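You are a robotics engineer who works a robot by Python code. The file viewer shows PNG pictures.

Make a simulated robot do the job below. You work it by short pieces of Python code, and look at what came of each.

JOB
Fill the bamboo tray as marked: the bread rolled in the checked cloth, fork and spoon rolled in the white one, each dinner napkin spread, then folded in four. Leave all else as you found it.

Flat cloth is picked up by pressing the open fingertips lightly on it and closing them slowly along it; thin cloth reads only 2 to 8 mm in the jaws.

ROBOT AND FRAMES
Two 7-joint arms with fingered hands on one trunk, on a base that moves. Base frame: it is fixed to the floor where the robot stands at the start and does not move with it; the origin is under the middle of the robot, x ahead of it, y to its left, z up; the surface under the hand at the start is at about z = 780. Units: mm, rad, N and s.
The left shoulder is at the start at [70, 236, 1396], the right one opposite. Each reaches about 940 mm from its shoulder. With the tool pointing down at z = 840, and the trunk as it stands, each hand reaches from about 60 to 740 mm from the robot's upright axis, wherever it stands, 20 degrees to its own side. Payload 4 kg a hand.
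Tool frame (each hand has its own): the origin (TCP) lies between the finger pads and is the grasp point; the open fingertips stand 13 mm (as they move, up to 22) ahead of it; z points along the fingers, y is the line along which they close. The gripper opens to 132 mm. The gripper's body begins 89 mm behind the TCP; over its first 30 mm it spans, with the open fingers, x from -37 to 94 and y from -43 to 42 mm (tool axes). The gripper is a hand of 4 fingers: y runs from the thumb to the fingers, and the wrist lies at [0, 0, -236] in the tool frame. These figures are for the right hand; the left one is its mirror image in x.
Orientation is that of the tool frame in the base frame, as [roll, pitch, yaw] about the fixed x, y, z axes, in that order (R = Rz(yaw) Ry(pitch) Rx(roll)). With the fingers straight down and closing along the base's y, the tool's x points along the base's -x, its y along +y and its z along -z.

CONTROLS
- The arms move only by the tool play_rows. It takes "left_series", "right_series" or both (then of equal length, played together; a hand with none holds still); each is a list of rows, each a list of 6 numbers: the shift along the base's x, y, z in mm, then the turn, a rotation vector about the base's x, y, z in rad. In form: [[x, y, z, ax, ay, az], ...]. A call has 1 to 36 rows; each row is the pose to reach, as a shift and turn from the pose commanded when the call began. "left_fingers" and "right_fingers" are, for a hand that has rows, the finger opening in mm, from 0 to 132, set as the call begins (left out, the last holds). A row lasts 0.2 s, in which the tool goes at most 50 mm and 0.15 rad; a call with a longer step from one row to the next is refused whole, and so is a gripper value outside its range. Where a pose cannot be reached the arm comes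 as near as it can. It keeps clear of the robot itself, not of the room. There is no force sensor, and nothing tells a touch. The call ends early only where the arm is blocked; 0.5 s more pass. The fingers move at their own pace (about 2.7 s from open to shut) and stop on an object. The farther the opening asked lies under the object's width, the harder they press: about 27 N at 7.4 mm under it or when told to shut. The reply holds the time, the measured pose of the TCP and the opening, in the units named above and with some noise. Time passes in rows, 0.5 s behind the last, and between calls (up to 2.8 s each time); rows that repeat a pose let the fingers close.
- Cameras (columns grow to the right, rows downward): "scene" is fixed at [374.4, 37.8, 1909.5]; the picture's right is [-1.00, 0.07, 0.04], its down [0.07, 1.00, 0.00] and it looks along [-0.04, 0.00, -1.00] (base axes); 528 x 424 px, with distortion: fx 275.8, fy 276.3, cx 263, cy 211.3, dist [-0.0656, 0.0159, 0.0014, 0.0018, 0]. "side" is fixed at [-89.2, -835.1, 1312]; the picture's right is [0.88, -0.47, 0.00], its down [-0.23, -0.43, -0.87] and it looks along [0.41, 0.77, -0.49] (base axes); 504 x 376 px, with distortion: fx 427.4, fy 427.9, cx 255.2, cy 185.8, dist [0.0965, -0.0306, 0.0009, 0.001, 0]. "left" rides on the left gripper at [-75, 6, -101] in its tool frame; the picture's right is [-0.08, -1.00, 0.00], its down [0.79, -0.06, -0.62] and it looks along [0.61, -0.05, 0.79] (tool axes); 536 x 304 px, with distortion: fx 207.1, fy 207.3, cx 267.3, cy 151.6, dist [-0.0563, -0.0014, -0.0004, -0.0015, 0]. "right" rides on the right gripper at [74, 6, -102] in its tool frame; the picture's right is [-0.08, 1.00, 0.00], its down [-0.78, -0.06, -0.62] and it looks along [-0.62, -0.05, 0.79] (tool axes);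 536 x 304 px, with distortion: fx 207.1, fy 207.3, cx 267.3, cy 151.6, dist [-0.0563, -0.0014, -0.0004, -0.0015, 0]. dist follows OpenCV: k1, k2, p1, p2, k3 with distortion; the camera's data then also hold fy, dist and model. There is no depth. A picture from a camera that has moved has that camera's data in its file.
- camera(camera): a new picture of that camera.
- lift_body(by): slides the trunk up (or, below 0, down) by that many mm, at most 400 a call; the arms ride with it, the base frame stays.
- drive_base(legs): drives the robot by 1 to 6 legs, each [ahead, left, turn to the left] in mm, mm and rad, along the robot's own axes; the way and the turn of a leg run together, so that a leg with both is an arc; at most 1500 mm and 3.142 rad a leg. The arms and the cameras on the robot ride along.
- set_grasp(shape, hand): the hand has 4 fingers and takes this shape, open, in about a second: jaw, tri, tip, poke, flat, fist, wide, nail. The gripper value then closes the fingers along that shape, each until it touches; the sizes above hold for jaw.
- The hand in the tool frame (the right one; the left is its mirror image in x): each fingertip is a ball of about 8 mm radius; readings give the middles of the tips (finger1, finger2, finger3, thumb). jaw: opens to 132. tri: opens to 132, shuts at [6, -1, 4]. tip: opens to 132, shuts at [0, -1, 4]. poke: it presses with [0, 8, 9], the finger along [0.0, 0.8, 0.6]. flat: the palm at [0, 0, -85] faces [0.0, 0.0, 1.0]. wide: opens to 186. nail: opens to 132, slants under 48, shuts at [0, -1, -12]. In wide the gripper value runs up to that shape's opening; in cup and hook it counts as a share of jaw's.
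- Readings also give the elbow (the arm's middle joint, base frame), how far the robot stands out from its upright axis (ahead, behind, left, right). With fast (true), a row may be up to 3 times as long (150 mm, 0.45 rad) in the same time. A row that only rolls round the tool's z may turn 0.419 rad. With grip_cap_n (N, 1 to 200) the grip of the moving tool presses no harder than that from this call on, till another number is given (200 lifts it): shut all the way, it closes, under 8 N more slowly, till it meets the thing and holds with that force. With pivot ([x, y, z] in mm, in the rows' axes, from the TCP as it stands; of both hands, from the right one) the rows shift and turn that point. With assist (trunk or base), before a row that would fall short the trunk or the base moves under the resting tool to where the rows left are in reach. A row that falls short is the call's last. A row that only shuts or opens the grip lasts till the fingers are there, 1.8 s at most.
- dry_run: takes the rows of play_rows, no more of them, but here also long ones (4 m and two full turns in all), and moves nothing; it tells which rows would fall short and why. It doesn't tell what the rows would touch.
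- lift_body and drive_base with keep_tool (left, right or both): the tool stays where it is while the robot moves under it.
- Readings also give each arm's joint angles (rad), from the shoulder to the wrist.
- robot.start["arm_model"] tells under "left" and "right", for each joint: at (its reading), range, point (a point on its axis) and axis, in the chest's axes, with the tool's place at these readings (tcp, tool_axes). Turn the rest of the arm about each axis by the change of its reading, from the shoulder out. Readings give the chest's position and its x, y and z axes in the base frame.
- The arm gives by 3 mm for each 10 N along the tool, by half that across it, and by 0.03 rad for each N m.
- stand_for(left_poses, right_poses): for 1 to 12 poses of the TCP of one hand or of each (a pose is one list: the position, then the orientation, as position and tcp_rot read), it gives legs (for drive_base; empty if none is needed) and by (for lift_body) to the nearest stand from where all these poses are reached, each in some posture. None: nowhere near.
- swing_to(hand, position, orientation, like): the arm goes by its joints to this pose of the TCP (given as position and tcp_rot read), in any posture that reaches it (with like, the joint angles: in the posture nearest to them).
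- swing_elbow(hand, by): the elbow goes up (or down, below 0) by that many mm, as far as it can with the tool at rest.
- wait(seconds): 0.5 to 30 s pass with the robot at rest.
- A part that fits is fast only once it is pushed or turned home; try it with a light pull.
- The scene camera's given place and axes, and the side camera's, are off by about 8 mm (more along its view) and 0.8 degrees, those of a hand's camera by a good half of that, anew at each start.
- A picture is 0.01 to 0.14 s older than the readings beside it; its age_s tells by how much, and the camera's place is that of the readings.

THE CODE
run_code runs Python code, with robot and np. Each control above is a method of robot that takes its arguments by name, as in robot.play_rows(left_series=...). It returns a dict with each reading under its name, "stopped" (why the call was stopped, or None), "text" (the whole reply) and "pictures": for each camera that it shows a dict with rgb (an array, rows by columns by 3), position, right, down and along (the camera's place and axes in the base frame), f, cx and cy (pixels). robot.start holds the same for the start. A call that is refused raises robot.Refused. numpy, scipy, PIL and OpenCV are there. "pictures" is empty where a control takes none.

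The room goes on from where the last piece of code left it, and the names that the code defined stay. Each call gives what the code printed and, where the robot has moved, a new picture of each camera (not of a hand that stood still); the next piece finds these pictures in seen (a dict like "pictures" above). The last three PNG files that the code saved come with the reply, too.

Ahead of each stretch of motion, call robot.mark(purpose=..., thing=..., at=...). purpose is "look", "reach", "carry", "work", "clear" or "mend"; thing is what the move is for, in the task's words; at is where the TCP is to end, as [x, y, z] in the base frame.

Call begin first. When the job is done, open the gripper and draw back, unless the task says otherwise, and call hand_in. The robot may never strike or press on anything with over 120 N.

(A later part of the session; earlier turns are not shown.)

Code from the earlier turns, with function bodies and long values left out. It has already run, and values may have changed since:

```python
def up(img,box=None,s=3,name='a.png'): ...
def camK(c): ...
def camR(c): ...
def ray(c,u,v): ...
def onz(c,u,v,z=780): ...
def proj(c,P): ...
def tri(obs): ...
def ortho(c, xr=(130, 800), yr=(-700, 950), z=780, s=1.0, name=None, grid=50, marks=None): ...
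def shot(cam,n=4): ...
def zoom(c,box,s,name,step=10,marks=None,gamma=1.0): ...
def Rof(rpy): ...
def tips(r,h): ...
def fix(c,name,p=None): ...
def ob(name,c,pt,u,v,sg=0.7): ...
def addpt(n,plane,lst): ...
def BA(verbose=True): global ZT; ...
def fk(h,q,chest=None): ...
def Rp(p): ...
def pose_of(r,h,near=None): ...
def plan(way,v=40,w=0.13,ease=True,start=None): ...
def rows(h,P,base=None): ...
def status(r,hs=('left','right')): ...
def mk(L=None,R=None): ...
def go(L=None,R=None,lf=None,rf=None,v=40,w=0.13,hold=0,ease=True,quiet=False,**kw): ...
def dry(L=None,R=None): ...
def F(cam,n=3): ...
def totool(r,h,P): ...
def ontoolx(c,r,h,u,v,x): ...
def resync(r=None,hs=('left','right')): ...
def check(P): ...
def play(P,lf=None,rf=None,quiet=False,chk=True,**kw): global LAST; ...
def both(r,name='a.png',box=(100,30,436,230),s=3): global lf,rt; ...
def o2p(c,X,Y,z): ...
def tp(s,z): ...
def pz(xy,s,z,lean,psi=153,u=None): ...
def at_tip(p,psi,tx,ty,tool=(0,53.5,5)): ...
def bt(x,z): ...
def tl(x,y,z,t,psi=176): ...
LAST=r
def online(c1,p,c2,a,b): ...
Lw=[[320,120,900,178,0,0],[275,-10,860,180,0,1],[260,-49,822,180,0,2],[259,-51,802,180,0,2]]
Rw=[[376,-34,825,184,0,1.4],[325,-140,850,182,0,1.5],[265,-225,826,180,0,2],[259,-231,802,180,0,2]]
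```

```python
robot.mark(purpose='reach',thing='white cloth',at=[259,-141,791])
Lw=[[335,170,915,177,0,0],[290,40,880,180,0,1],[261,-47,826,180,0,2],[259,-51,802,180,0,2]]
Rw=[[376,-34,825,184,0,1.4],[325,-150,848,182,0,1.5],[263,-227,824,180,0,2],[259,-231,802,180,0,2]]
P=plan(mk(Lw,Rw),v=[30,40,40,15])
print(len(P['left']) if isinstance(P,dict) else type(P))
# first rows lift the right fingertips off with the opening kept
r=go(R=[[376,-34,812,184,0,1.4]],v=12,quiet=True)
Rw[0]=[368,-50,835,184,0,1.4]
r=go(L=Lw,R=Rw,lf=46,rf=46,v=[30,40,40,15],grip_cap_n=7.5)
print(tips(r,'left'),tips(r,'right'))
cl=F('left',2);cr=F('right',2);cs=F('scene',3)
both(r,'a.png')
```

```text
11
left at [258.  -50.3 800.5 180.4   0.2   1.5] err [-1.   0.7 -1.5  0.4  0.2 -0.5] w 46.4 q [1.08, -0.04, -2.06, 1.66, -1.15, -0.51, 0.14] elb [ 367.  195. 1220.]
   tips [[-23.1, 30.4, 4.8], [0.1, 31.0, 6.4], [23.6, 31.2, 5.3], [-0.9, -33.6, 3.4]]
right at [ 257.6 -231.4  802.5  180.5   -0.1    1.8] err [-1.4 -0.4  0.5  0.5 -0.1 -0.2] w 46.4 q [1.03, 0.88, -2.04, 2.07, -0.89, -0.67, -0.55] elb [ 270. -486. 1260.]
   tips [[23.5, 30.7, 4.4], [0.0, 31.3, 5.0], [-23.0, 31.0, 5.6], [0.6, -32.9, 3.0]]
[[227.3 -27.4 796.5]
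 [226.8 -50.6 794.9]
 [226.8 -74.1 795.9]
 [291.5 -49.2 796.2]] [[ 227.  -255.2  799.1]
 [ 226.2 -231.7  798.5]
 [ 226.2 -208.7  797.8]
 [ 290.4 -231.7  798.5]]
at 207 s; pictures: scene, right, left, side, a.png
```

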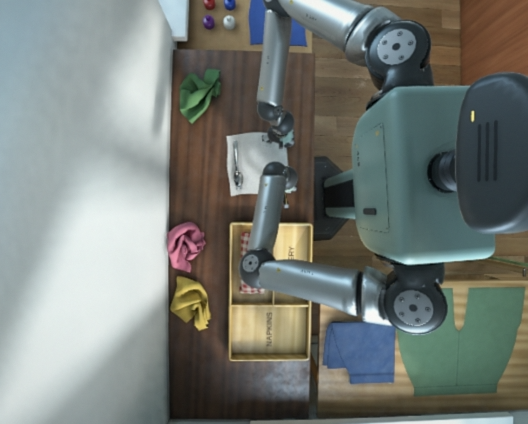

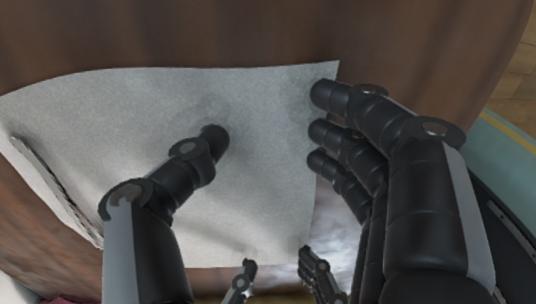

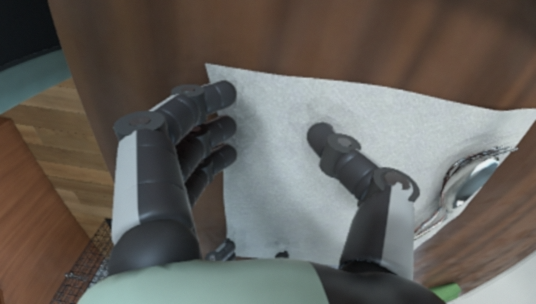

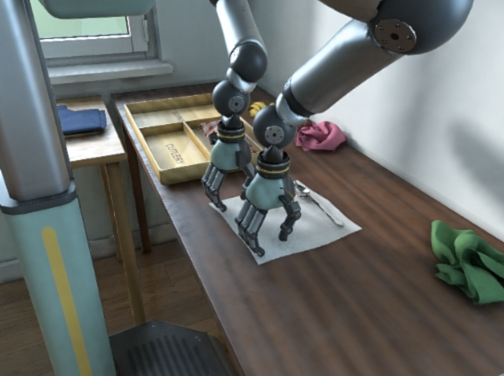

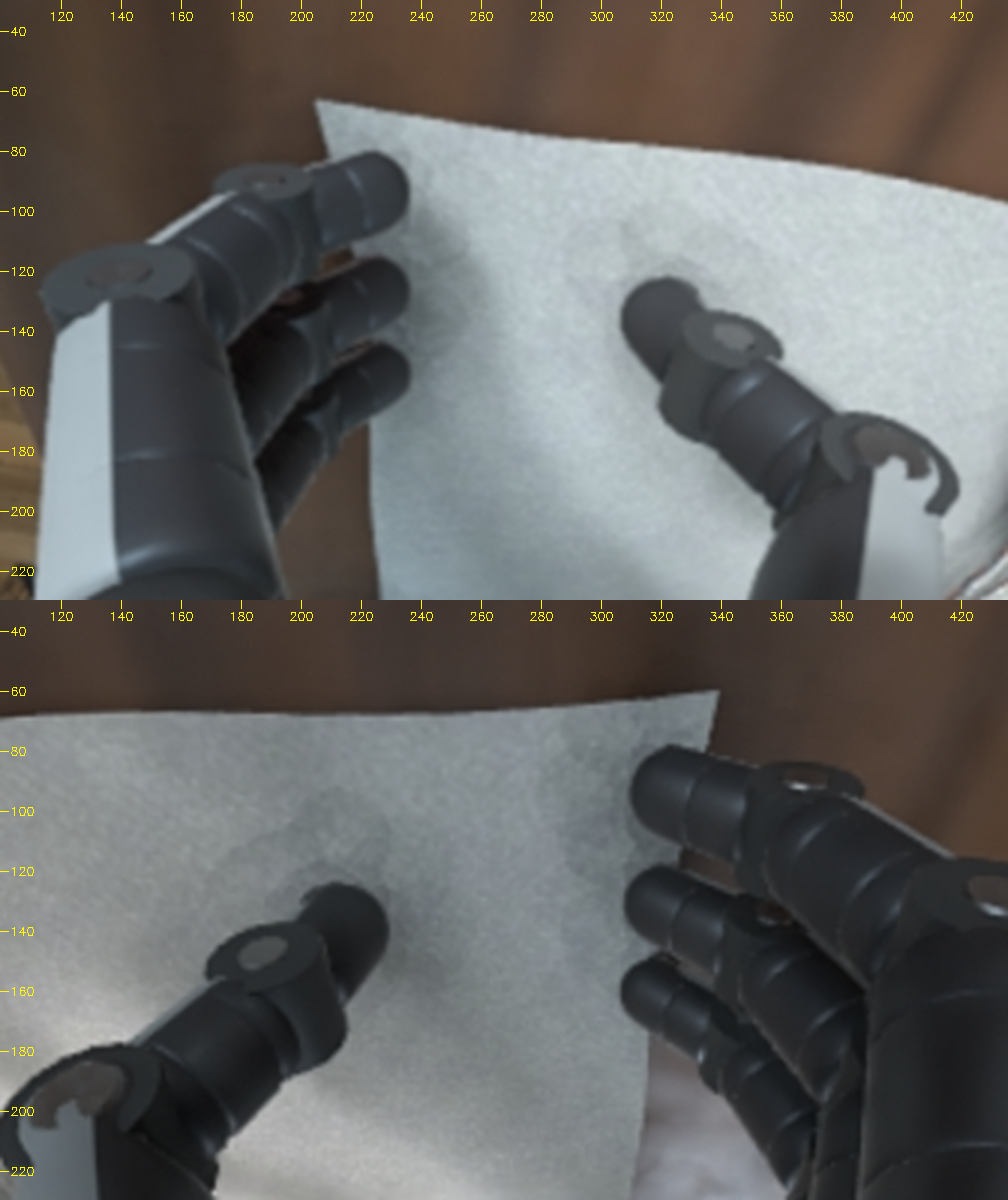

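```python
print([onz(cl,u,v,782).round(0) for u,v in [(205,63),(217,113),(222,175)]],[onz(cr,u,v,782).round(0) for u,v in [(339,60),(326,117),(315,185)]])
robot.mark(purpose='reach',thing='white cloth',at=[279,-141,791])
r=go(L=[[260,-51,792,180,0,2.2]],R=[[260,-231,790.5,180,0,2.2]],v=8,quiet=True)
print(tips(r,'left'),tips(r,'right'))
r=go(L=[[280,-51,792,180,0,2.2]],R=[[280,-231,790.5,180,0,2.2]],lf=0,rf=0,v=3.5,ease=False,hold=3,grip_cap_n=7.5)
both(r,'a.png')
cd=F('side',3); zoom(cd,(180,140,400,290),4.5,'s1.png')
```

```text
[array([216., -16., 782.]), array([222., -49., 782.]), array([ 223., -110.,  782.])] [array([ 213., -265.,  782.]), array([ 217., -230.,  782.]), array([ 220., -165.,  782.])]
[[230.6 -28.2 791.5]
 [230.2 -51.4 789.8]
 [230.1 -74.9 790.9]
 [292.9 -51.4 792. ]] [[ 229.3 -255.   791.3]
 [ 228.5 -231.5  790.7]
 [ 228.6 -208.5  790.2]
 [ 291.6 -230.7  790.9]]
left at [279.9 -52.1 795.  180.2   0.1   1.9] err [-0.1 -1.1  3.   0.2  0.1 -0.3] w 3.1 q [1.09, -0.03, -2.05, 1.6, -1.13, -0.47, 0.07] elb [ 370.  197. 1220.]
   tips [[-23.3, 4.9, 5.2], [0.3, 9.9, 4.4], [22.6, 2.2, 5.3], [-0.2, -14.0, 3.0]]
right at [ 281.7 -230.   795.4  180.3    0.1    1.8] err [ 1.7  1.   4.9  0.3  0.1 -0.4] w 0.1 q [1.04, 0.86, -2.02, 2.0, -0.89, -0.62, -0.58] elb [ 279. -482. 1258.]
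   tips [[22.7, 3.4, 5.8], [-0.5, 7.8, 6.2], [-22.5, 3.7, 5.7], [-0.2, -10.8, 4.0]]
at 211 s; pictures: scene, right, left, side, a.png, s1.png
```

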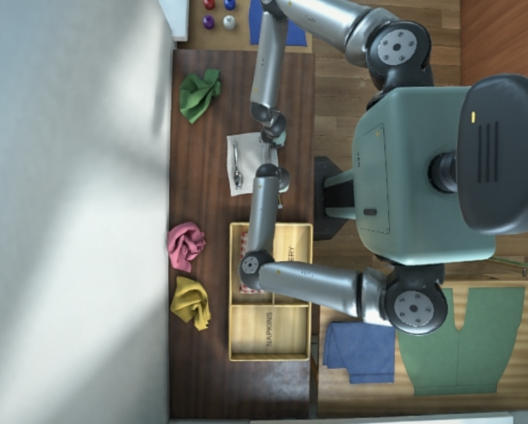

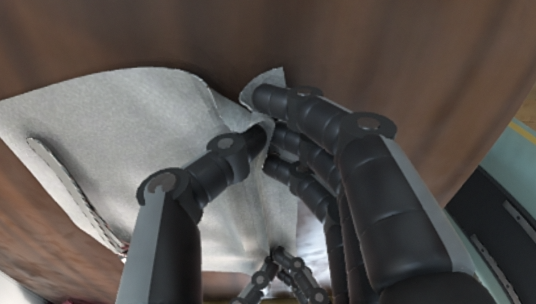

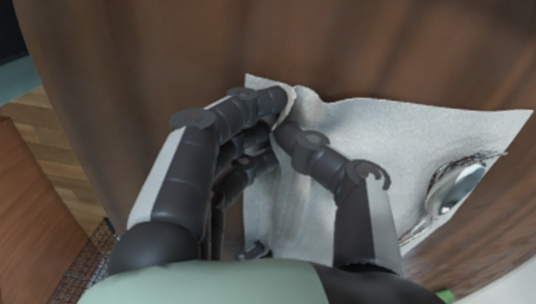

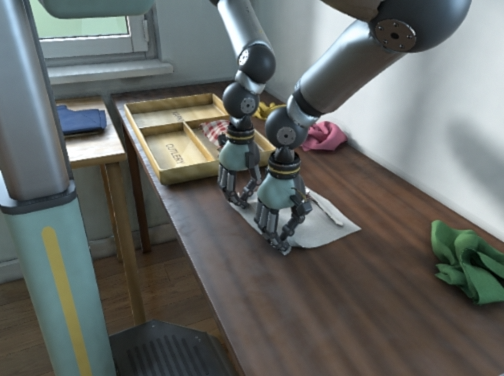

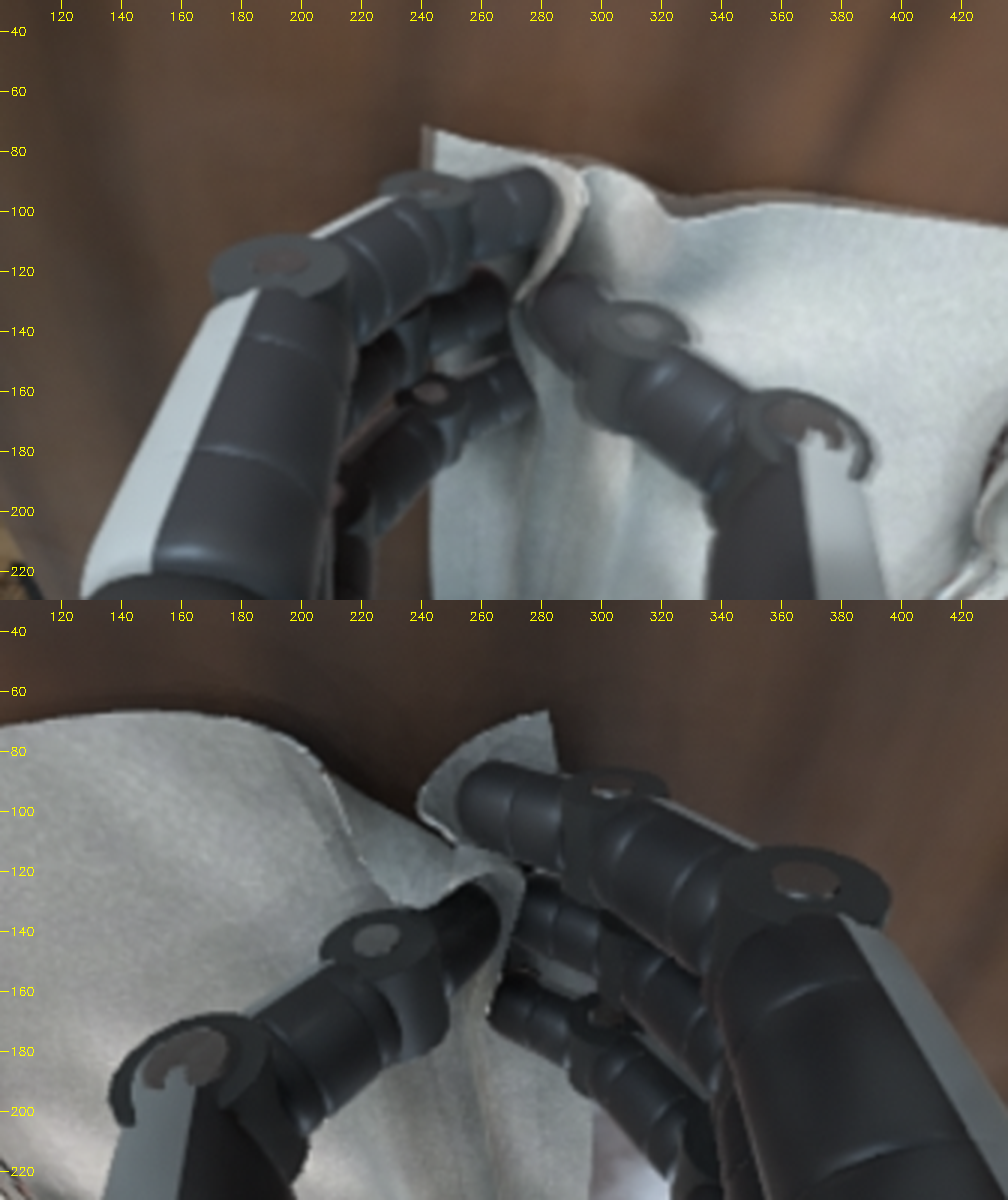

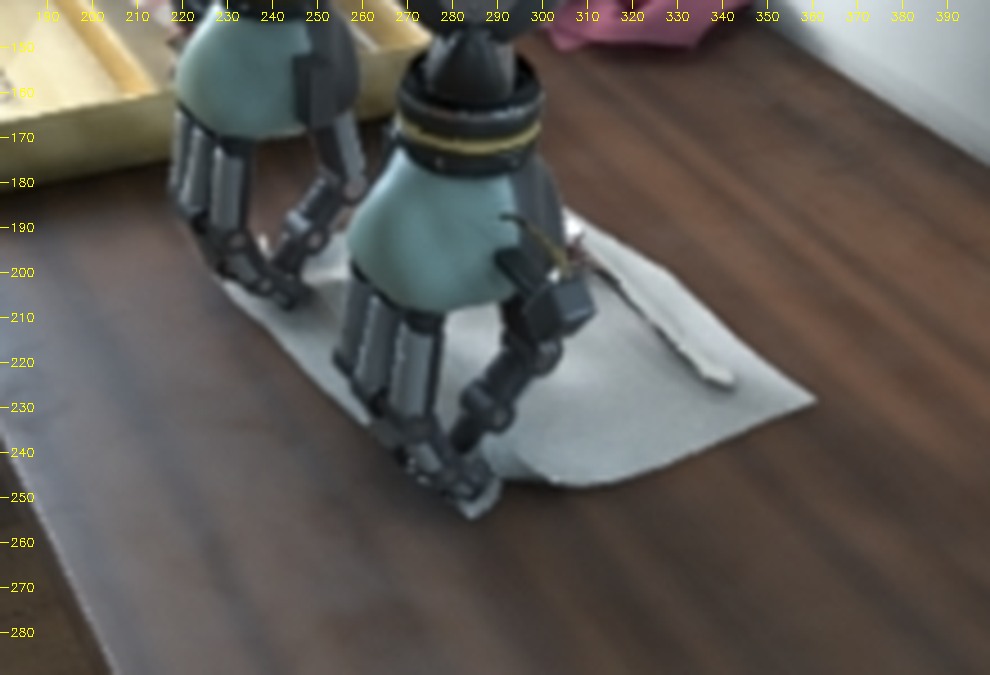

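```python
print([onz(cl,u,v,783).round(0) for cl in [F('left',1)] for u,v in [(244,73),(243,200)]])
robot.mark(purpose='work',thing='white cloth',at=[505,-141,803])
r=go(L=[[284,-51,810,180,0,3],[305,-51,838,180,0,5]],R=[[284,-231,809,180,0,3],[305,-231,837,180,0,5]],v=12,grip_cap_n=9)
both(r,'a.png')
cd=F('side',3); zoom(cd,(180,140,400,290),4.5,'s1.png')
```

```text
[array([260., -17., 783.]), array([ 262., -129.,  783.])]
left at [305.7 -52.  838.6 180.2   0.4   4.4] err [ 0.7 -1.   0.6  0.2  0.4 -0.6] w 0.0 q [1.17, -0.01, -1.96, 1.64, -1.21, -0.35, 0.08] elb [ 386.  204. 1248.]
   tips [[-22.6, -1.2, 3.5], [0.0, 8.3, 3.9], [23.7, -1.3, 4.2], [0.1, -8.8, 1.7]]
right at [ 305.8 -232.1  837.8  180.3   -0.     4.9] err [ 0.8 -1.1  0.8  0.3 -0.  -0.1] w 0.1 q [1.14, 0.86, -1.96, 2.04, -1.07, -0.48, -0.48] elb [ 292. -482. 1277.]
   tips [[22.4, -1.1, 2.7], [-0.5, 7.8, 6.2], [-23.3, -0.1, 4.1], [0.7, -8.8, 3.2]]
at 213 s; pictures: scene, right, left, side, a.png, s1.png
```

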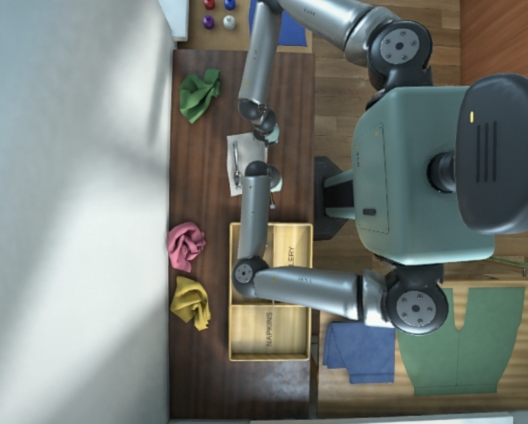

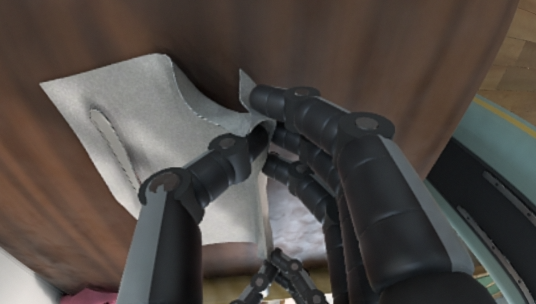

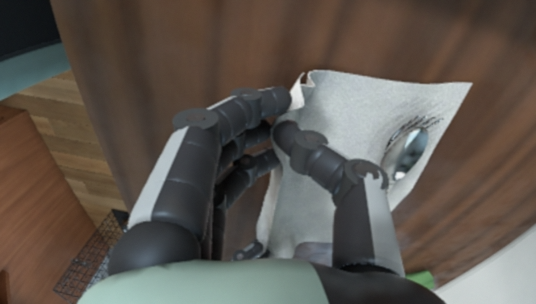

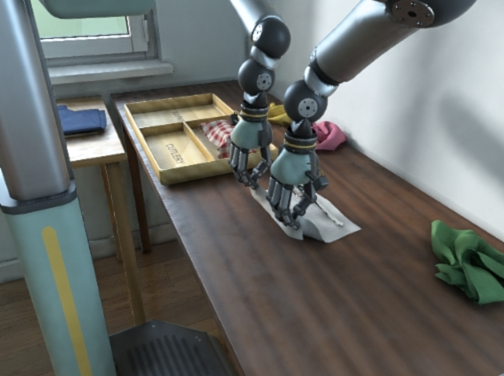

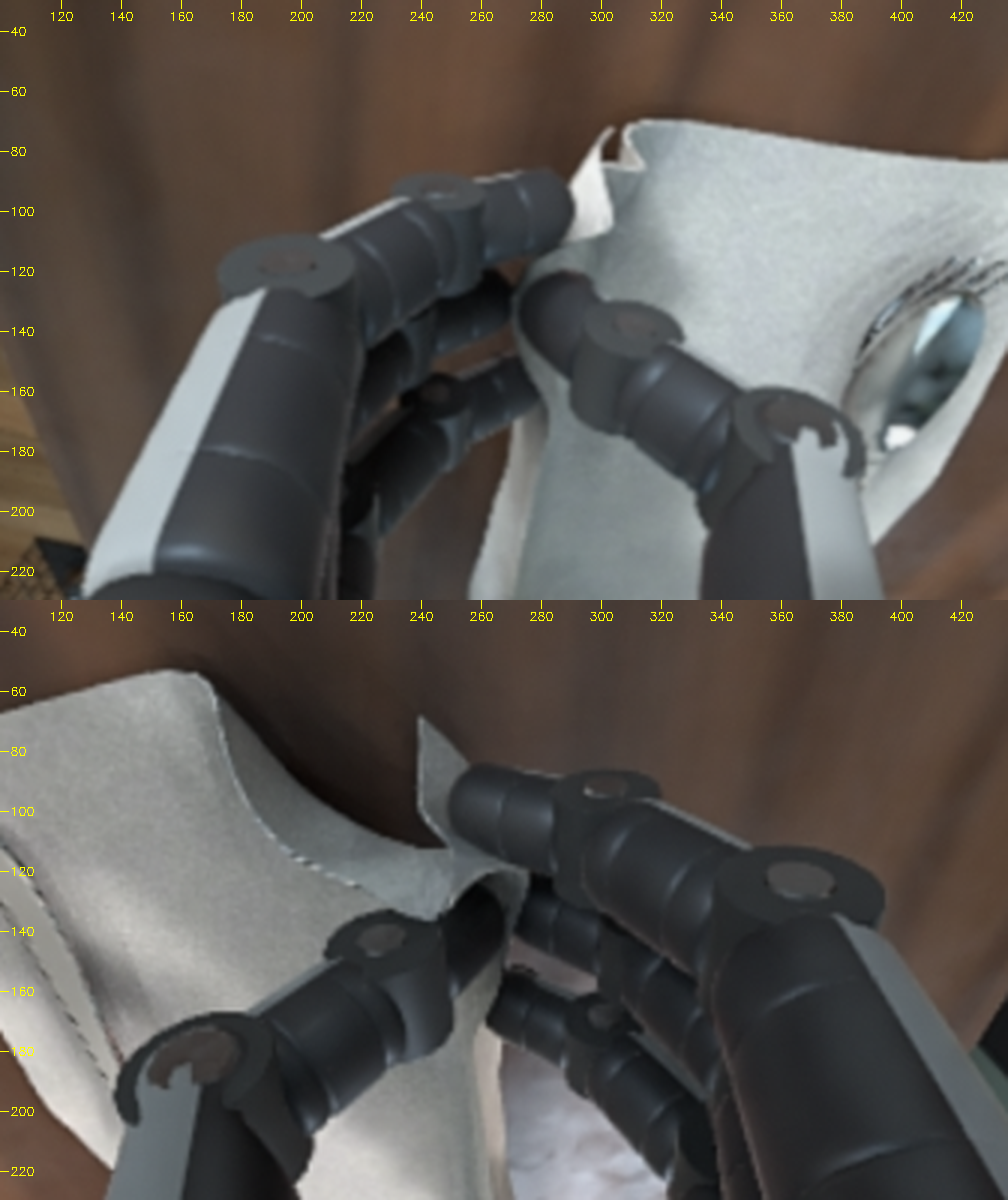

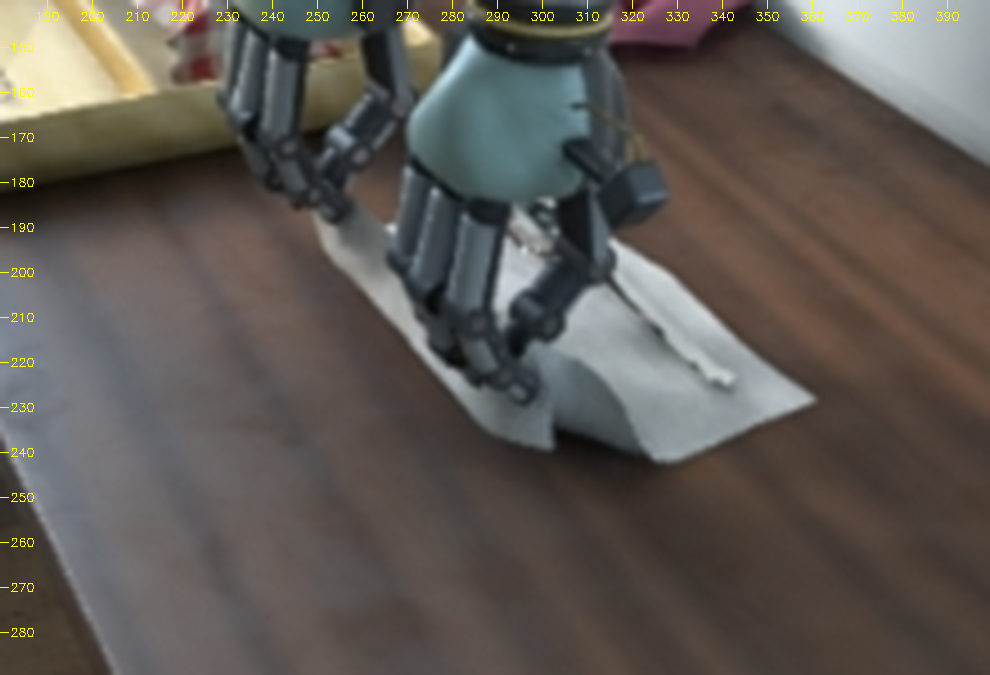

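```python
def LR(ws,yl,yr,dz=0,dxr=0):
    return dict(L=[[w[0],yl,w[1],180,0,w[2]] for w in ws],R=[[w[0]+dxr,yr,w[1]+dz,180,0,w[2]] for w in ws])
r=go(**LR([(345,882,6),(398,900,8),(450,882,10),(487,845,10)],-50,-232),v=18)
cl=F('left',2);cr=F('right',2);cs=F('scene',3)
zoom(cl,(0,0,536,304),2,'l.png');zoom(cr,(0,0,536,304),2,'r.png')
cd=F('side',3); zoom(cd,(240,140,420,280),5.5,'s1.png')
```

```text
left at [487.4 -51.9 842.9 179.9  -0.    9.9] err [ 0.4 -1.9 -2.1 -0.1 -0.  -0.1] w 0.0 q [1.29, -0.15, -2.02, 0.92, -1.15, 0.17, -0.43] elb [ 392.  154. 1289.]
   tips [[-23.0, -2.1, 3.0], [0.0, 8.3, 3.9], [23.7, -1.3, 4.2], [0.1, -8.8, 1.7]]
right at [ 487.3 -231.5  845.2  180.3    0.2   10. ] err [0.3 0.5 0.2 0.3 0.2 0. ] w 0.1 q [1.27, 0.58, -1.87, 1.39, -1.18, -0.04, -0.77] elb [ 357. -401. 1299.]
   tips [[22.4, -1.1, 2.7], [-0.5, 7.8, 6.2], [-23.3, -0.1, 4.1], [0.7, -8.8, 3.2]]
at 216 s; pictures: scene, right, left, side, l.png, r.png, s1.png
```

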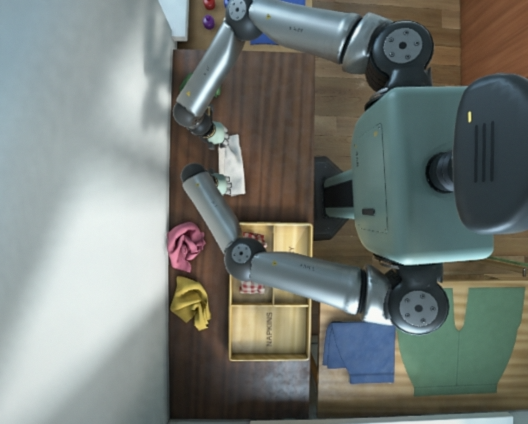

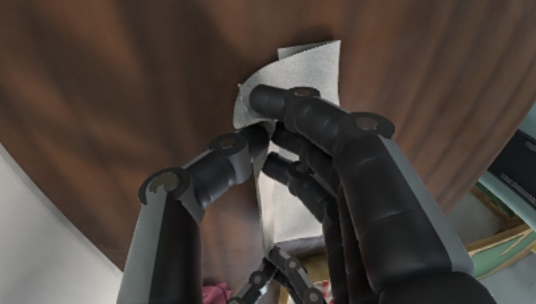

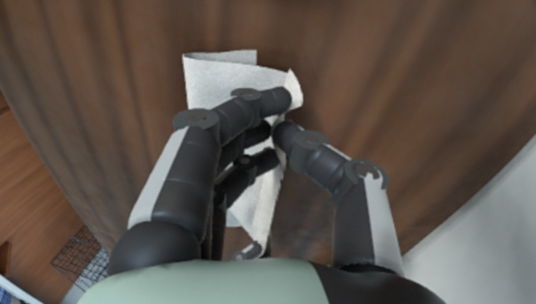

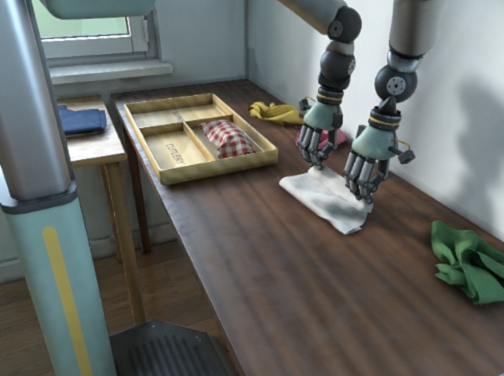

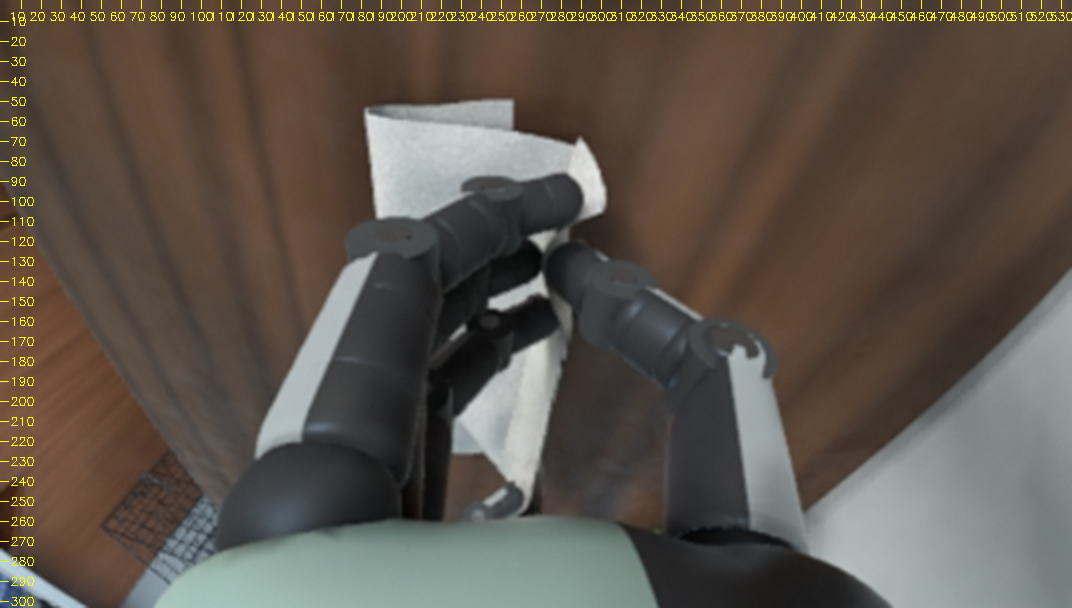

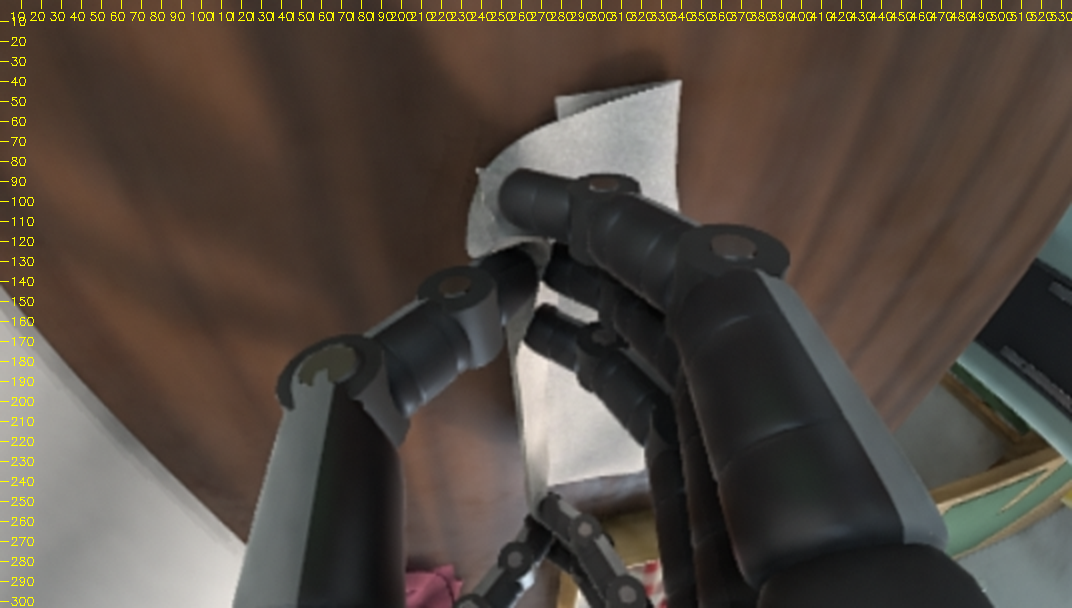

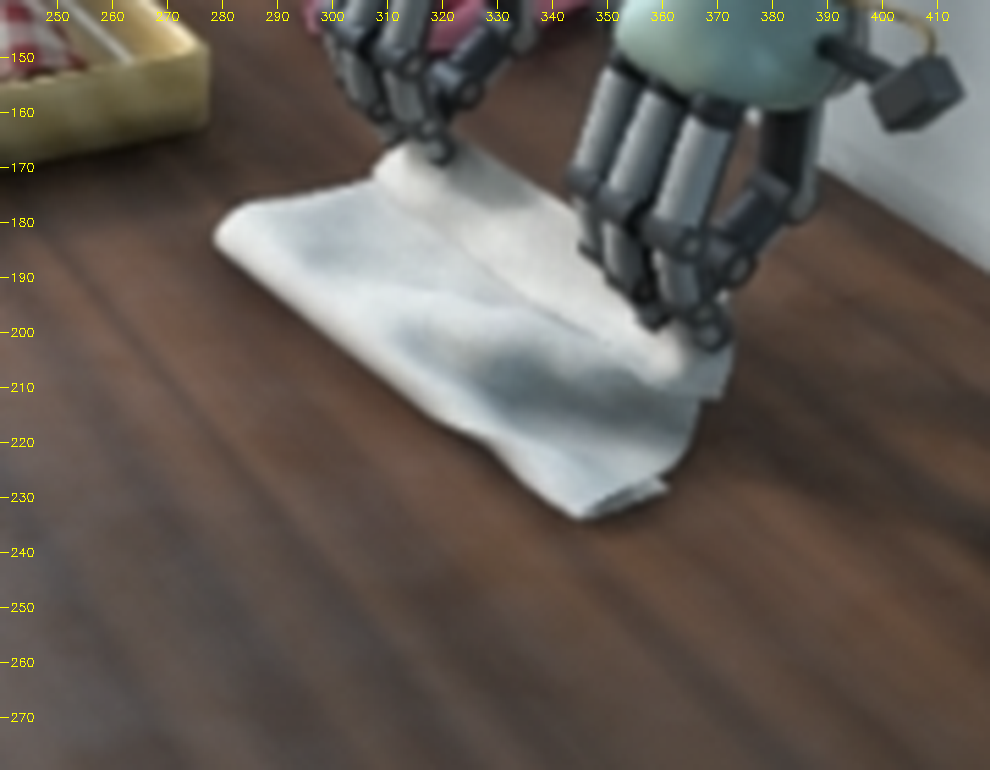

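```python
print('L fold',onz(cl,183,53,790).round(1),onz(cl,187,108,790).round(1),'P1 corner',onz(cl,256,49,782).round(1))
print('R fold',onz(cr,340,40,785).round(1),onz(cr,338,100,785).round(1),'P1 corner',onz(cr,277,48,782).round(1))
print('side fold',[onz(cd,u,v,786).round(0) for u,v in [(279,183),(300,200),(326,219),(345,233)]],onz(cd,361,228,782).round(0))
ortho(cs,(330,600),(-330,50),788,2.6,'o1.png',50)
```

```text
L fold [404.4 -24.  790. ] [400.4 -73.5 790. ] P1 corner [462.3 -16.2 782. ]
R fold [ 417.8 -266.   785. ] [ 412.9 -216.8  785. ] P1 corner [ 465.6 -264.3  782. ]
side fold [array([407., -18., 786.]), array([ 409., -113.,  786.]), array([ 416., -207.,  786.]), array([ 420., -268.,  786.])] [ 466. -265.  782.]
at 216 s; pictures: o1.png
```

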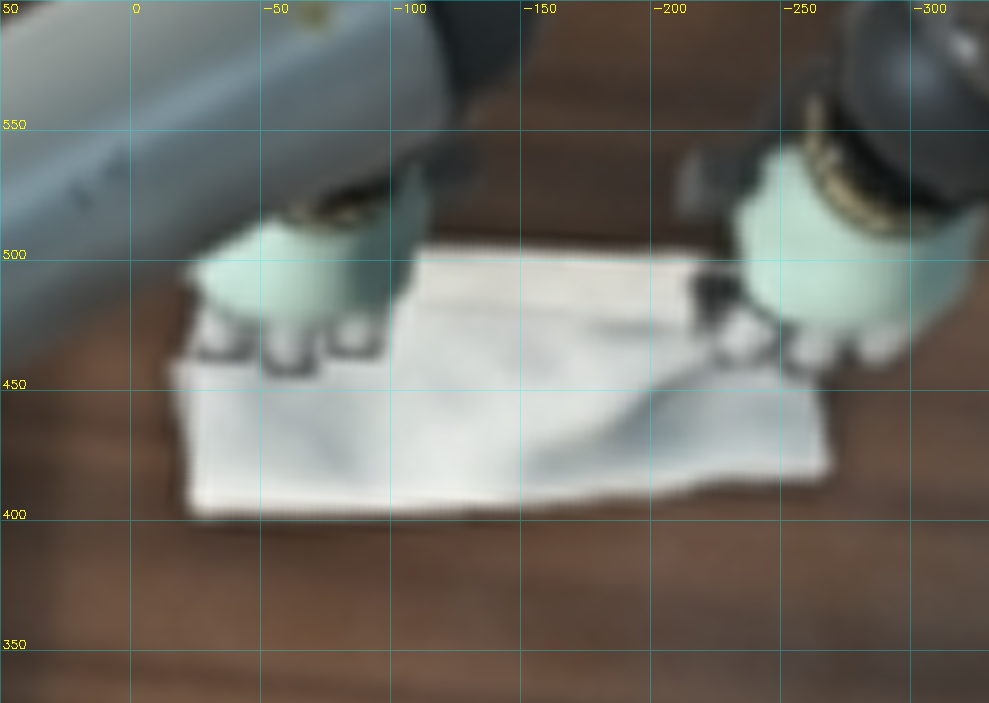

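```python
r=go(L=[[501,-50,824,180,0,11],[507,-50,805,180,0,11]],R=[[504,-232,824,180,0,12],[512,-232,804,180,0,14]],v=10,quiet=True)
robot.mark(purpose='clear',thing='white cloth',at=[507,-141,850])
r=go(L=[[507,-50,805,180,0,11]],R=[[512,-232,804,180,0,14]],lf=56,rf=56,hold=4,quiet=True)
r=go(L=[[511,-50,840,180,0,8],[480,-62,862,180,0,4],[440,-80,862,180,0,2]],R=[[518,-232,840,180,0,10],[520,-290,890,180,0,5],[510,-390,920,180,0,0]],v=[15,35,40])
cl=F('left',2);cs=F('scene',3)
zoom(cl,(0,0,536,304),2,'l.png')
cd=F('side',3); zoom(cd,(240,140,420,280),5.5,'s1.png')
ortho(cs,(330,600),(-330,50),788,2.6,'o1.png',50)
```

```text
left at [439.6 -80.3 862.9 180.4   0.4   1.5] err [-0.4 -0.3  0.9  0.4  0.4 -0.5] w 55.6 q [1.31, -0.1, -1.95, 1.28, -1.17, -0.13, -0.16] elb [ 398.  172. 1293.]
   tips [[-23.5, 35.8, 5.1], [-0.8, 36.2, 5.0], [22.4, 35.2, 4.3], [-0.7, -37.2, 4.0]]
right at [ 509.6 -389.9  920.4  180.4   -0.1    0.1] err [-0.4  0.1  0.4  0.4 -0.1  0.1] w 55.5 q [1.44, 0.99, -1.9, 1.57, -1.14, -0.07, -1.0] elb [ 284. -510. 1358.]
   tips [[23.4, 34.9, 5.0], [-0.5, 36.0, 5.5], [-22.8, 36.7, 4.7], [-0.4, -37.3, 3.7]]
at 224 s; pictures: scene, right, left, side, l.png, s1.png, o1.png
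```

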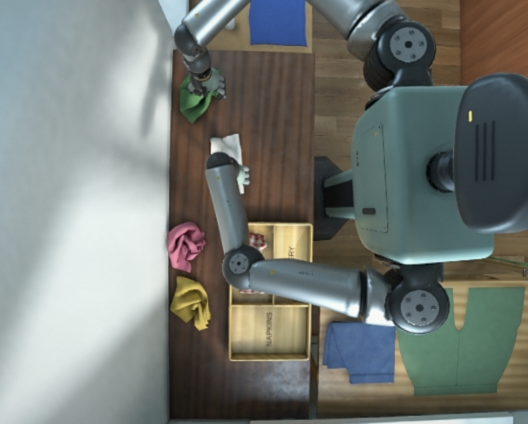

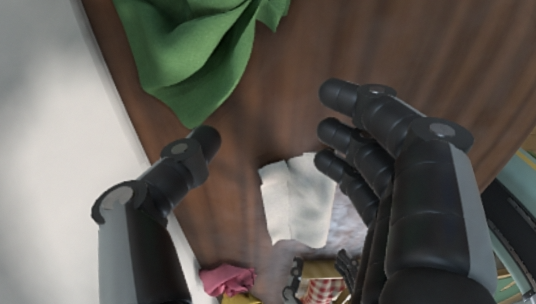

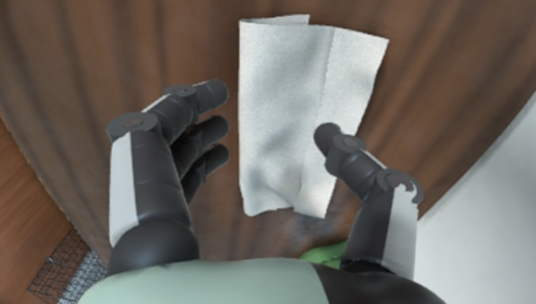

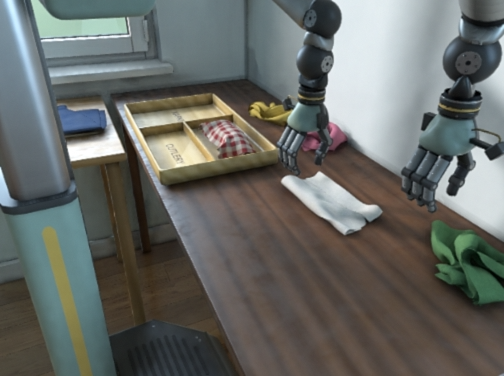

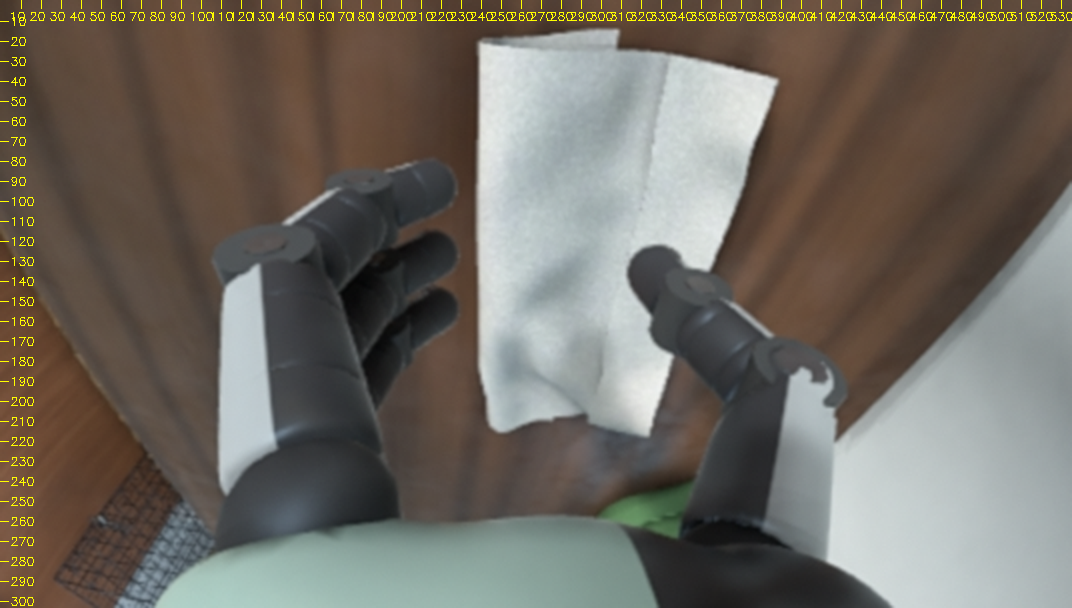

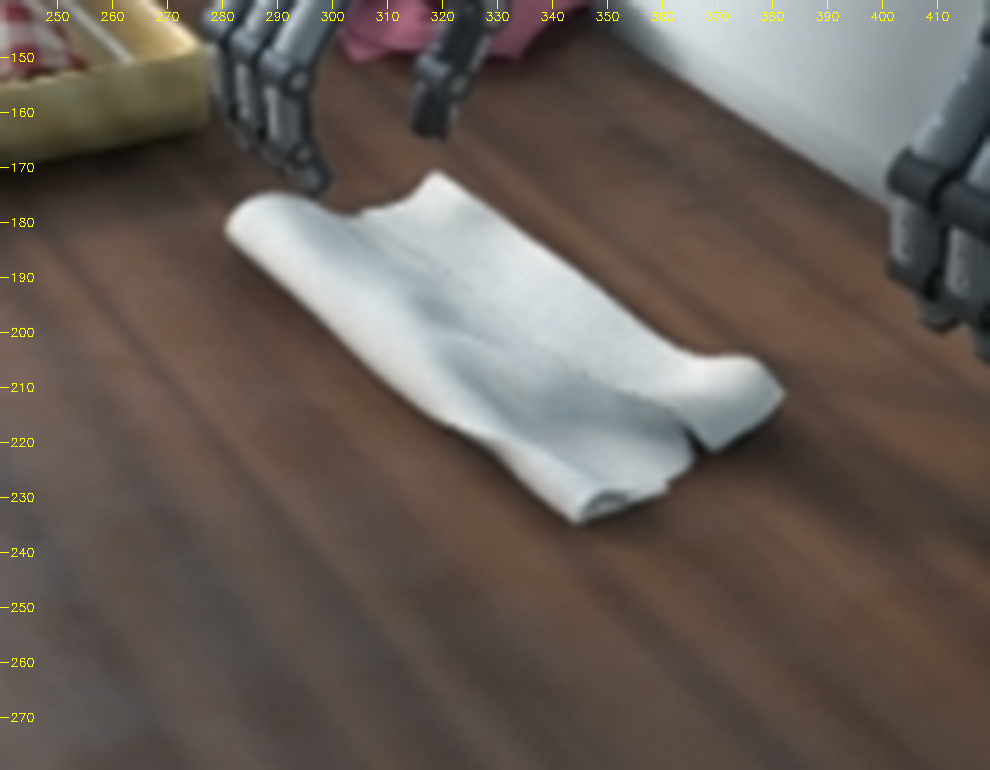

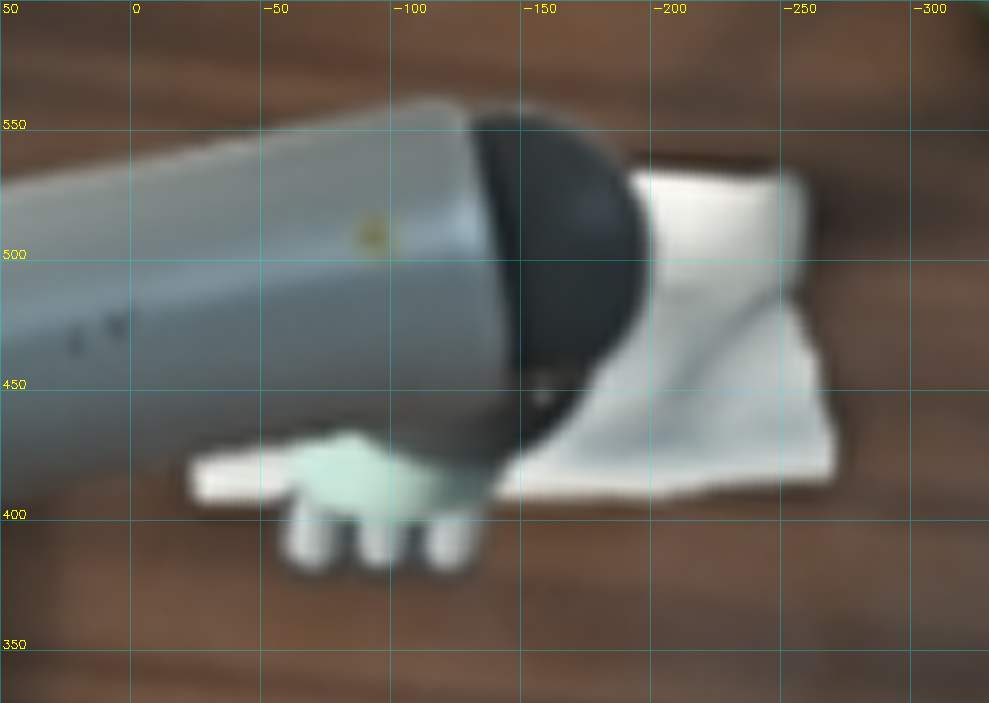

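```python
print('P1 corner',onz(cl,309,14.5,782).round(1), onz(cd,361,228,782).round(1))
print('fold',[onz(cl,u,v,789).round(0) for u,v in [(238.5,20),(238,80),(238.5,130),(239,180),(244,212)]])
print('hem free',[onz(cl,u,v,786).round(0) for u,v in [(333,27),(322,90),(303,165),(293,211)]])
print('hem apex',[onz(cl,u,v,786).round(0) for u,v in [(388,39),(366,110),(333,185),(324,217)]])
print('top left edge',[onz(cl,u,v,z).round(0) for u,v,z in [(270,23,797),(309,24,787)]])
zoom(cl,(220,0,400,230),4.5,'l.png',gamma=2.5,marks=[(x,y,z) for x,y,z in [(466,-128,784),(430,-128,800),(430,-82,802),(437,-40,800),(428,-237,786)]])
```

```text
P1 corner [463.  -16.2 782. ] [ 465.5 -265.1  782. ]
fold [array([409., -25., 789.]), array([409., -72., 789.]), array([ 410., -124.,  789.]), array([ 412., -198.,  789.]), array([ 419., -263.,  789.])]
hem free [array([483., -22., 786.]), array([486., -74., 786.]), array([ 487., -166.,  786.]), array([ 490., -255.,  786.])]
hem apex [array([530., -25., 786.]), array([535., -88., 786.]), array([ 532., -195.,  786.]), array([ 539., -264.,  786.])]
top left edge [array([433., -24., 797.]), array([464., -22., 787.])]
Traceback (most recent call last):
  File "code91", line 6, in <module>
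    zoom(cl,(220,0,400,230),4.5,'l.png',gamma=2.5,marks=[(x,y,z) for x,y,z in [(466,-128,784),(430,-128,800),(430,-82,802),(437,-40,800),(428,-237,786)]])
    ~~~~^^^^^^^^^^^^^^^^^^^^^^^^^^^^^^^^^^^^^^^^^^^^^^^^^^^^^^^^^^^^^^^^^^^^^^^^^^^^^^^^^^^^^^^^^^^^^^^^^^^^^^^^^^^^^^^^^^^^^^^^^^^^^^^^^^^^^^^^^^^^^^^^^^
  File "code3", line 20, in zoom
    for u,v in marks: cv2.circle(im,(int((u-box[0]+0.5)*s),int((v-box[1]+0.5)*s)),4,(255,0,255),1)
        ^^^
ValueError: too many values to unpack (expected 2)
at 224 s; pictures: none, as the robot has not moved
```

```python
print(onz(cd,339,223,786).round(0),onz(cd,311,199,798).round(0),onz(cd,328,200,782).round(0),onz(cd,315,193,782).round(0))
robot.mark(purpose='reach',thing='cutlery roll',at=[429,-130,792])
r=go(L=[[430,-126,835,180,0,1],[429,-130,812,180,0,1],[429,-130,791.5,180,0,1]],lf=48,v=[25,15,8],grip_cap_n=7.5)
print(tips(r,'left'))
cl=F('left',2)
zoom(cl,(130,0,430,260),3.5,'l.png',gamma=1.6)
cd=F('side',3); zoom(cd,(240,140,420,280),5.5,'s1.png')
```

```text
[ 432. -233.  786.] [ 423. -138.  798.] [ 472. -139.  782.] [464. -97. 782.]
left at [ 431.2 -131.1  795.   180.6    0.4    0.3] err [ 2.2 -1.1  3.5  0.6  0.4 -0.7] w 48.7 q [1.13, -0.3, -2.01, 0.91, -1.09, -0.16, -0.29] elb [ 353.  107. 1247.]
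   tips [[-23.3, 31.9, 5.0], [-0.1, 31.9, 4.8], [22.9, 33.2, 5.2], [0.4, -32.9, 2.6]]
[[ 399.1 -108.1  790.3]
 [ 399.3 -131.3  790.3]
 [ 398.2 -154.3  789.8]
 [ 464.1 -131.2  792.2]]
at 226 s; pictures: scene, left, side, l.png, s1.png
```

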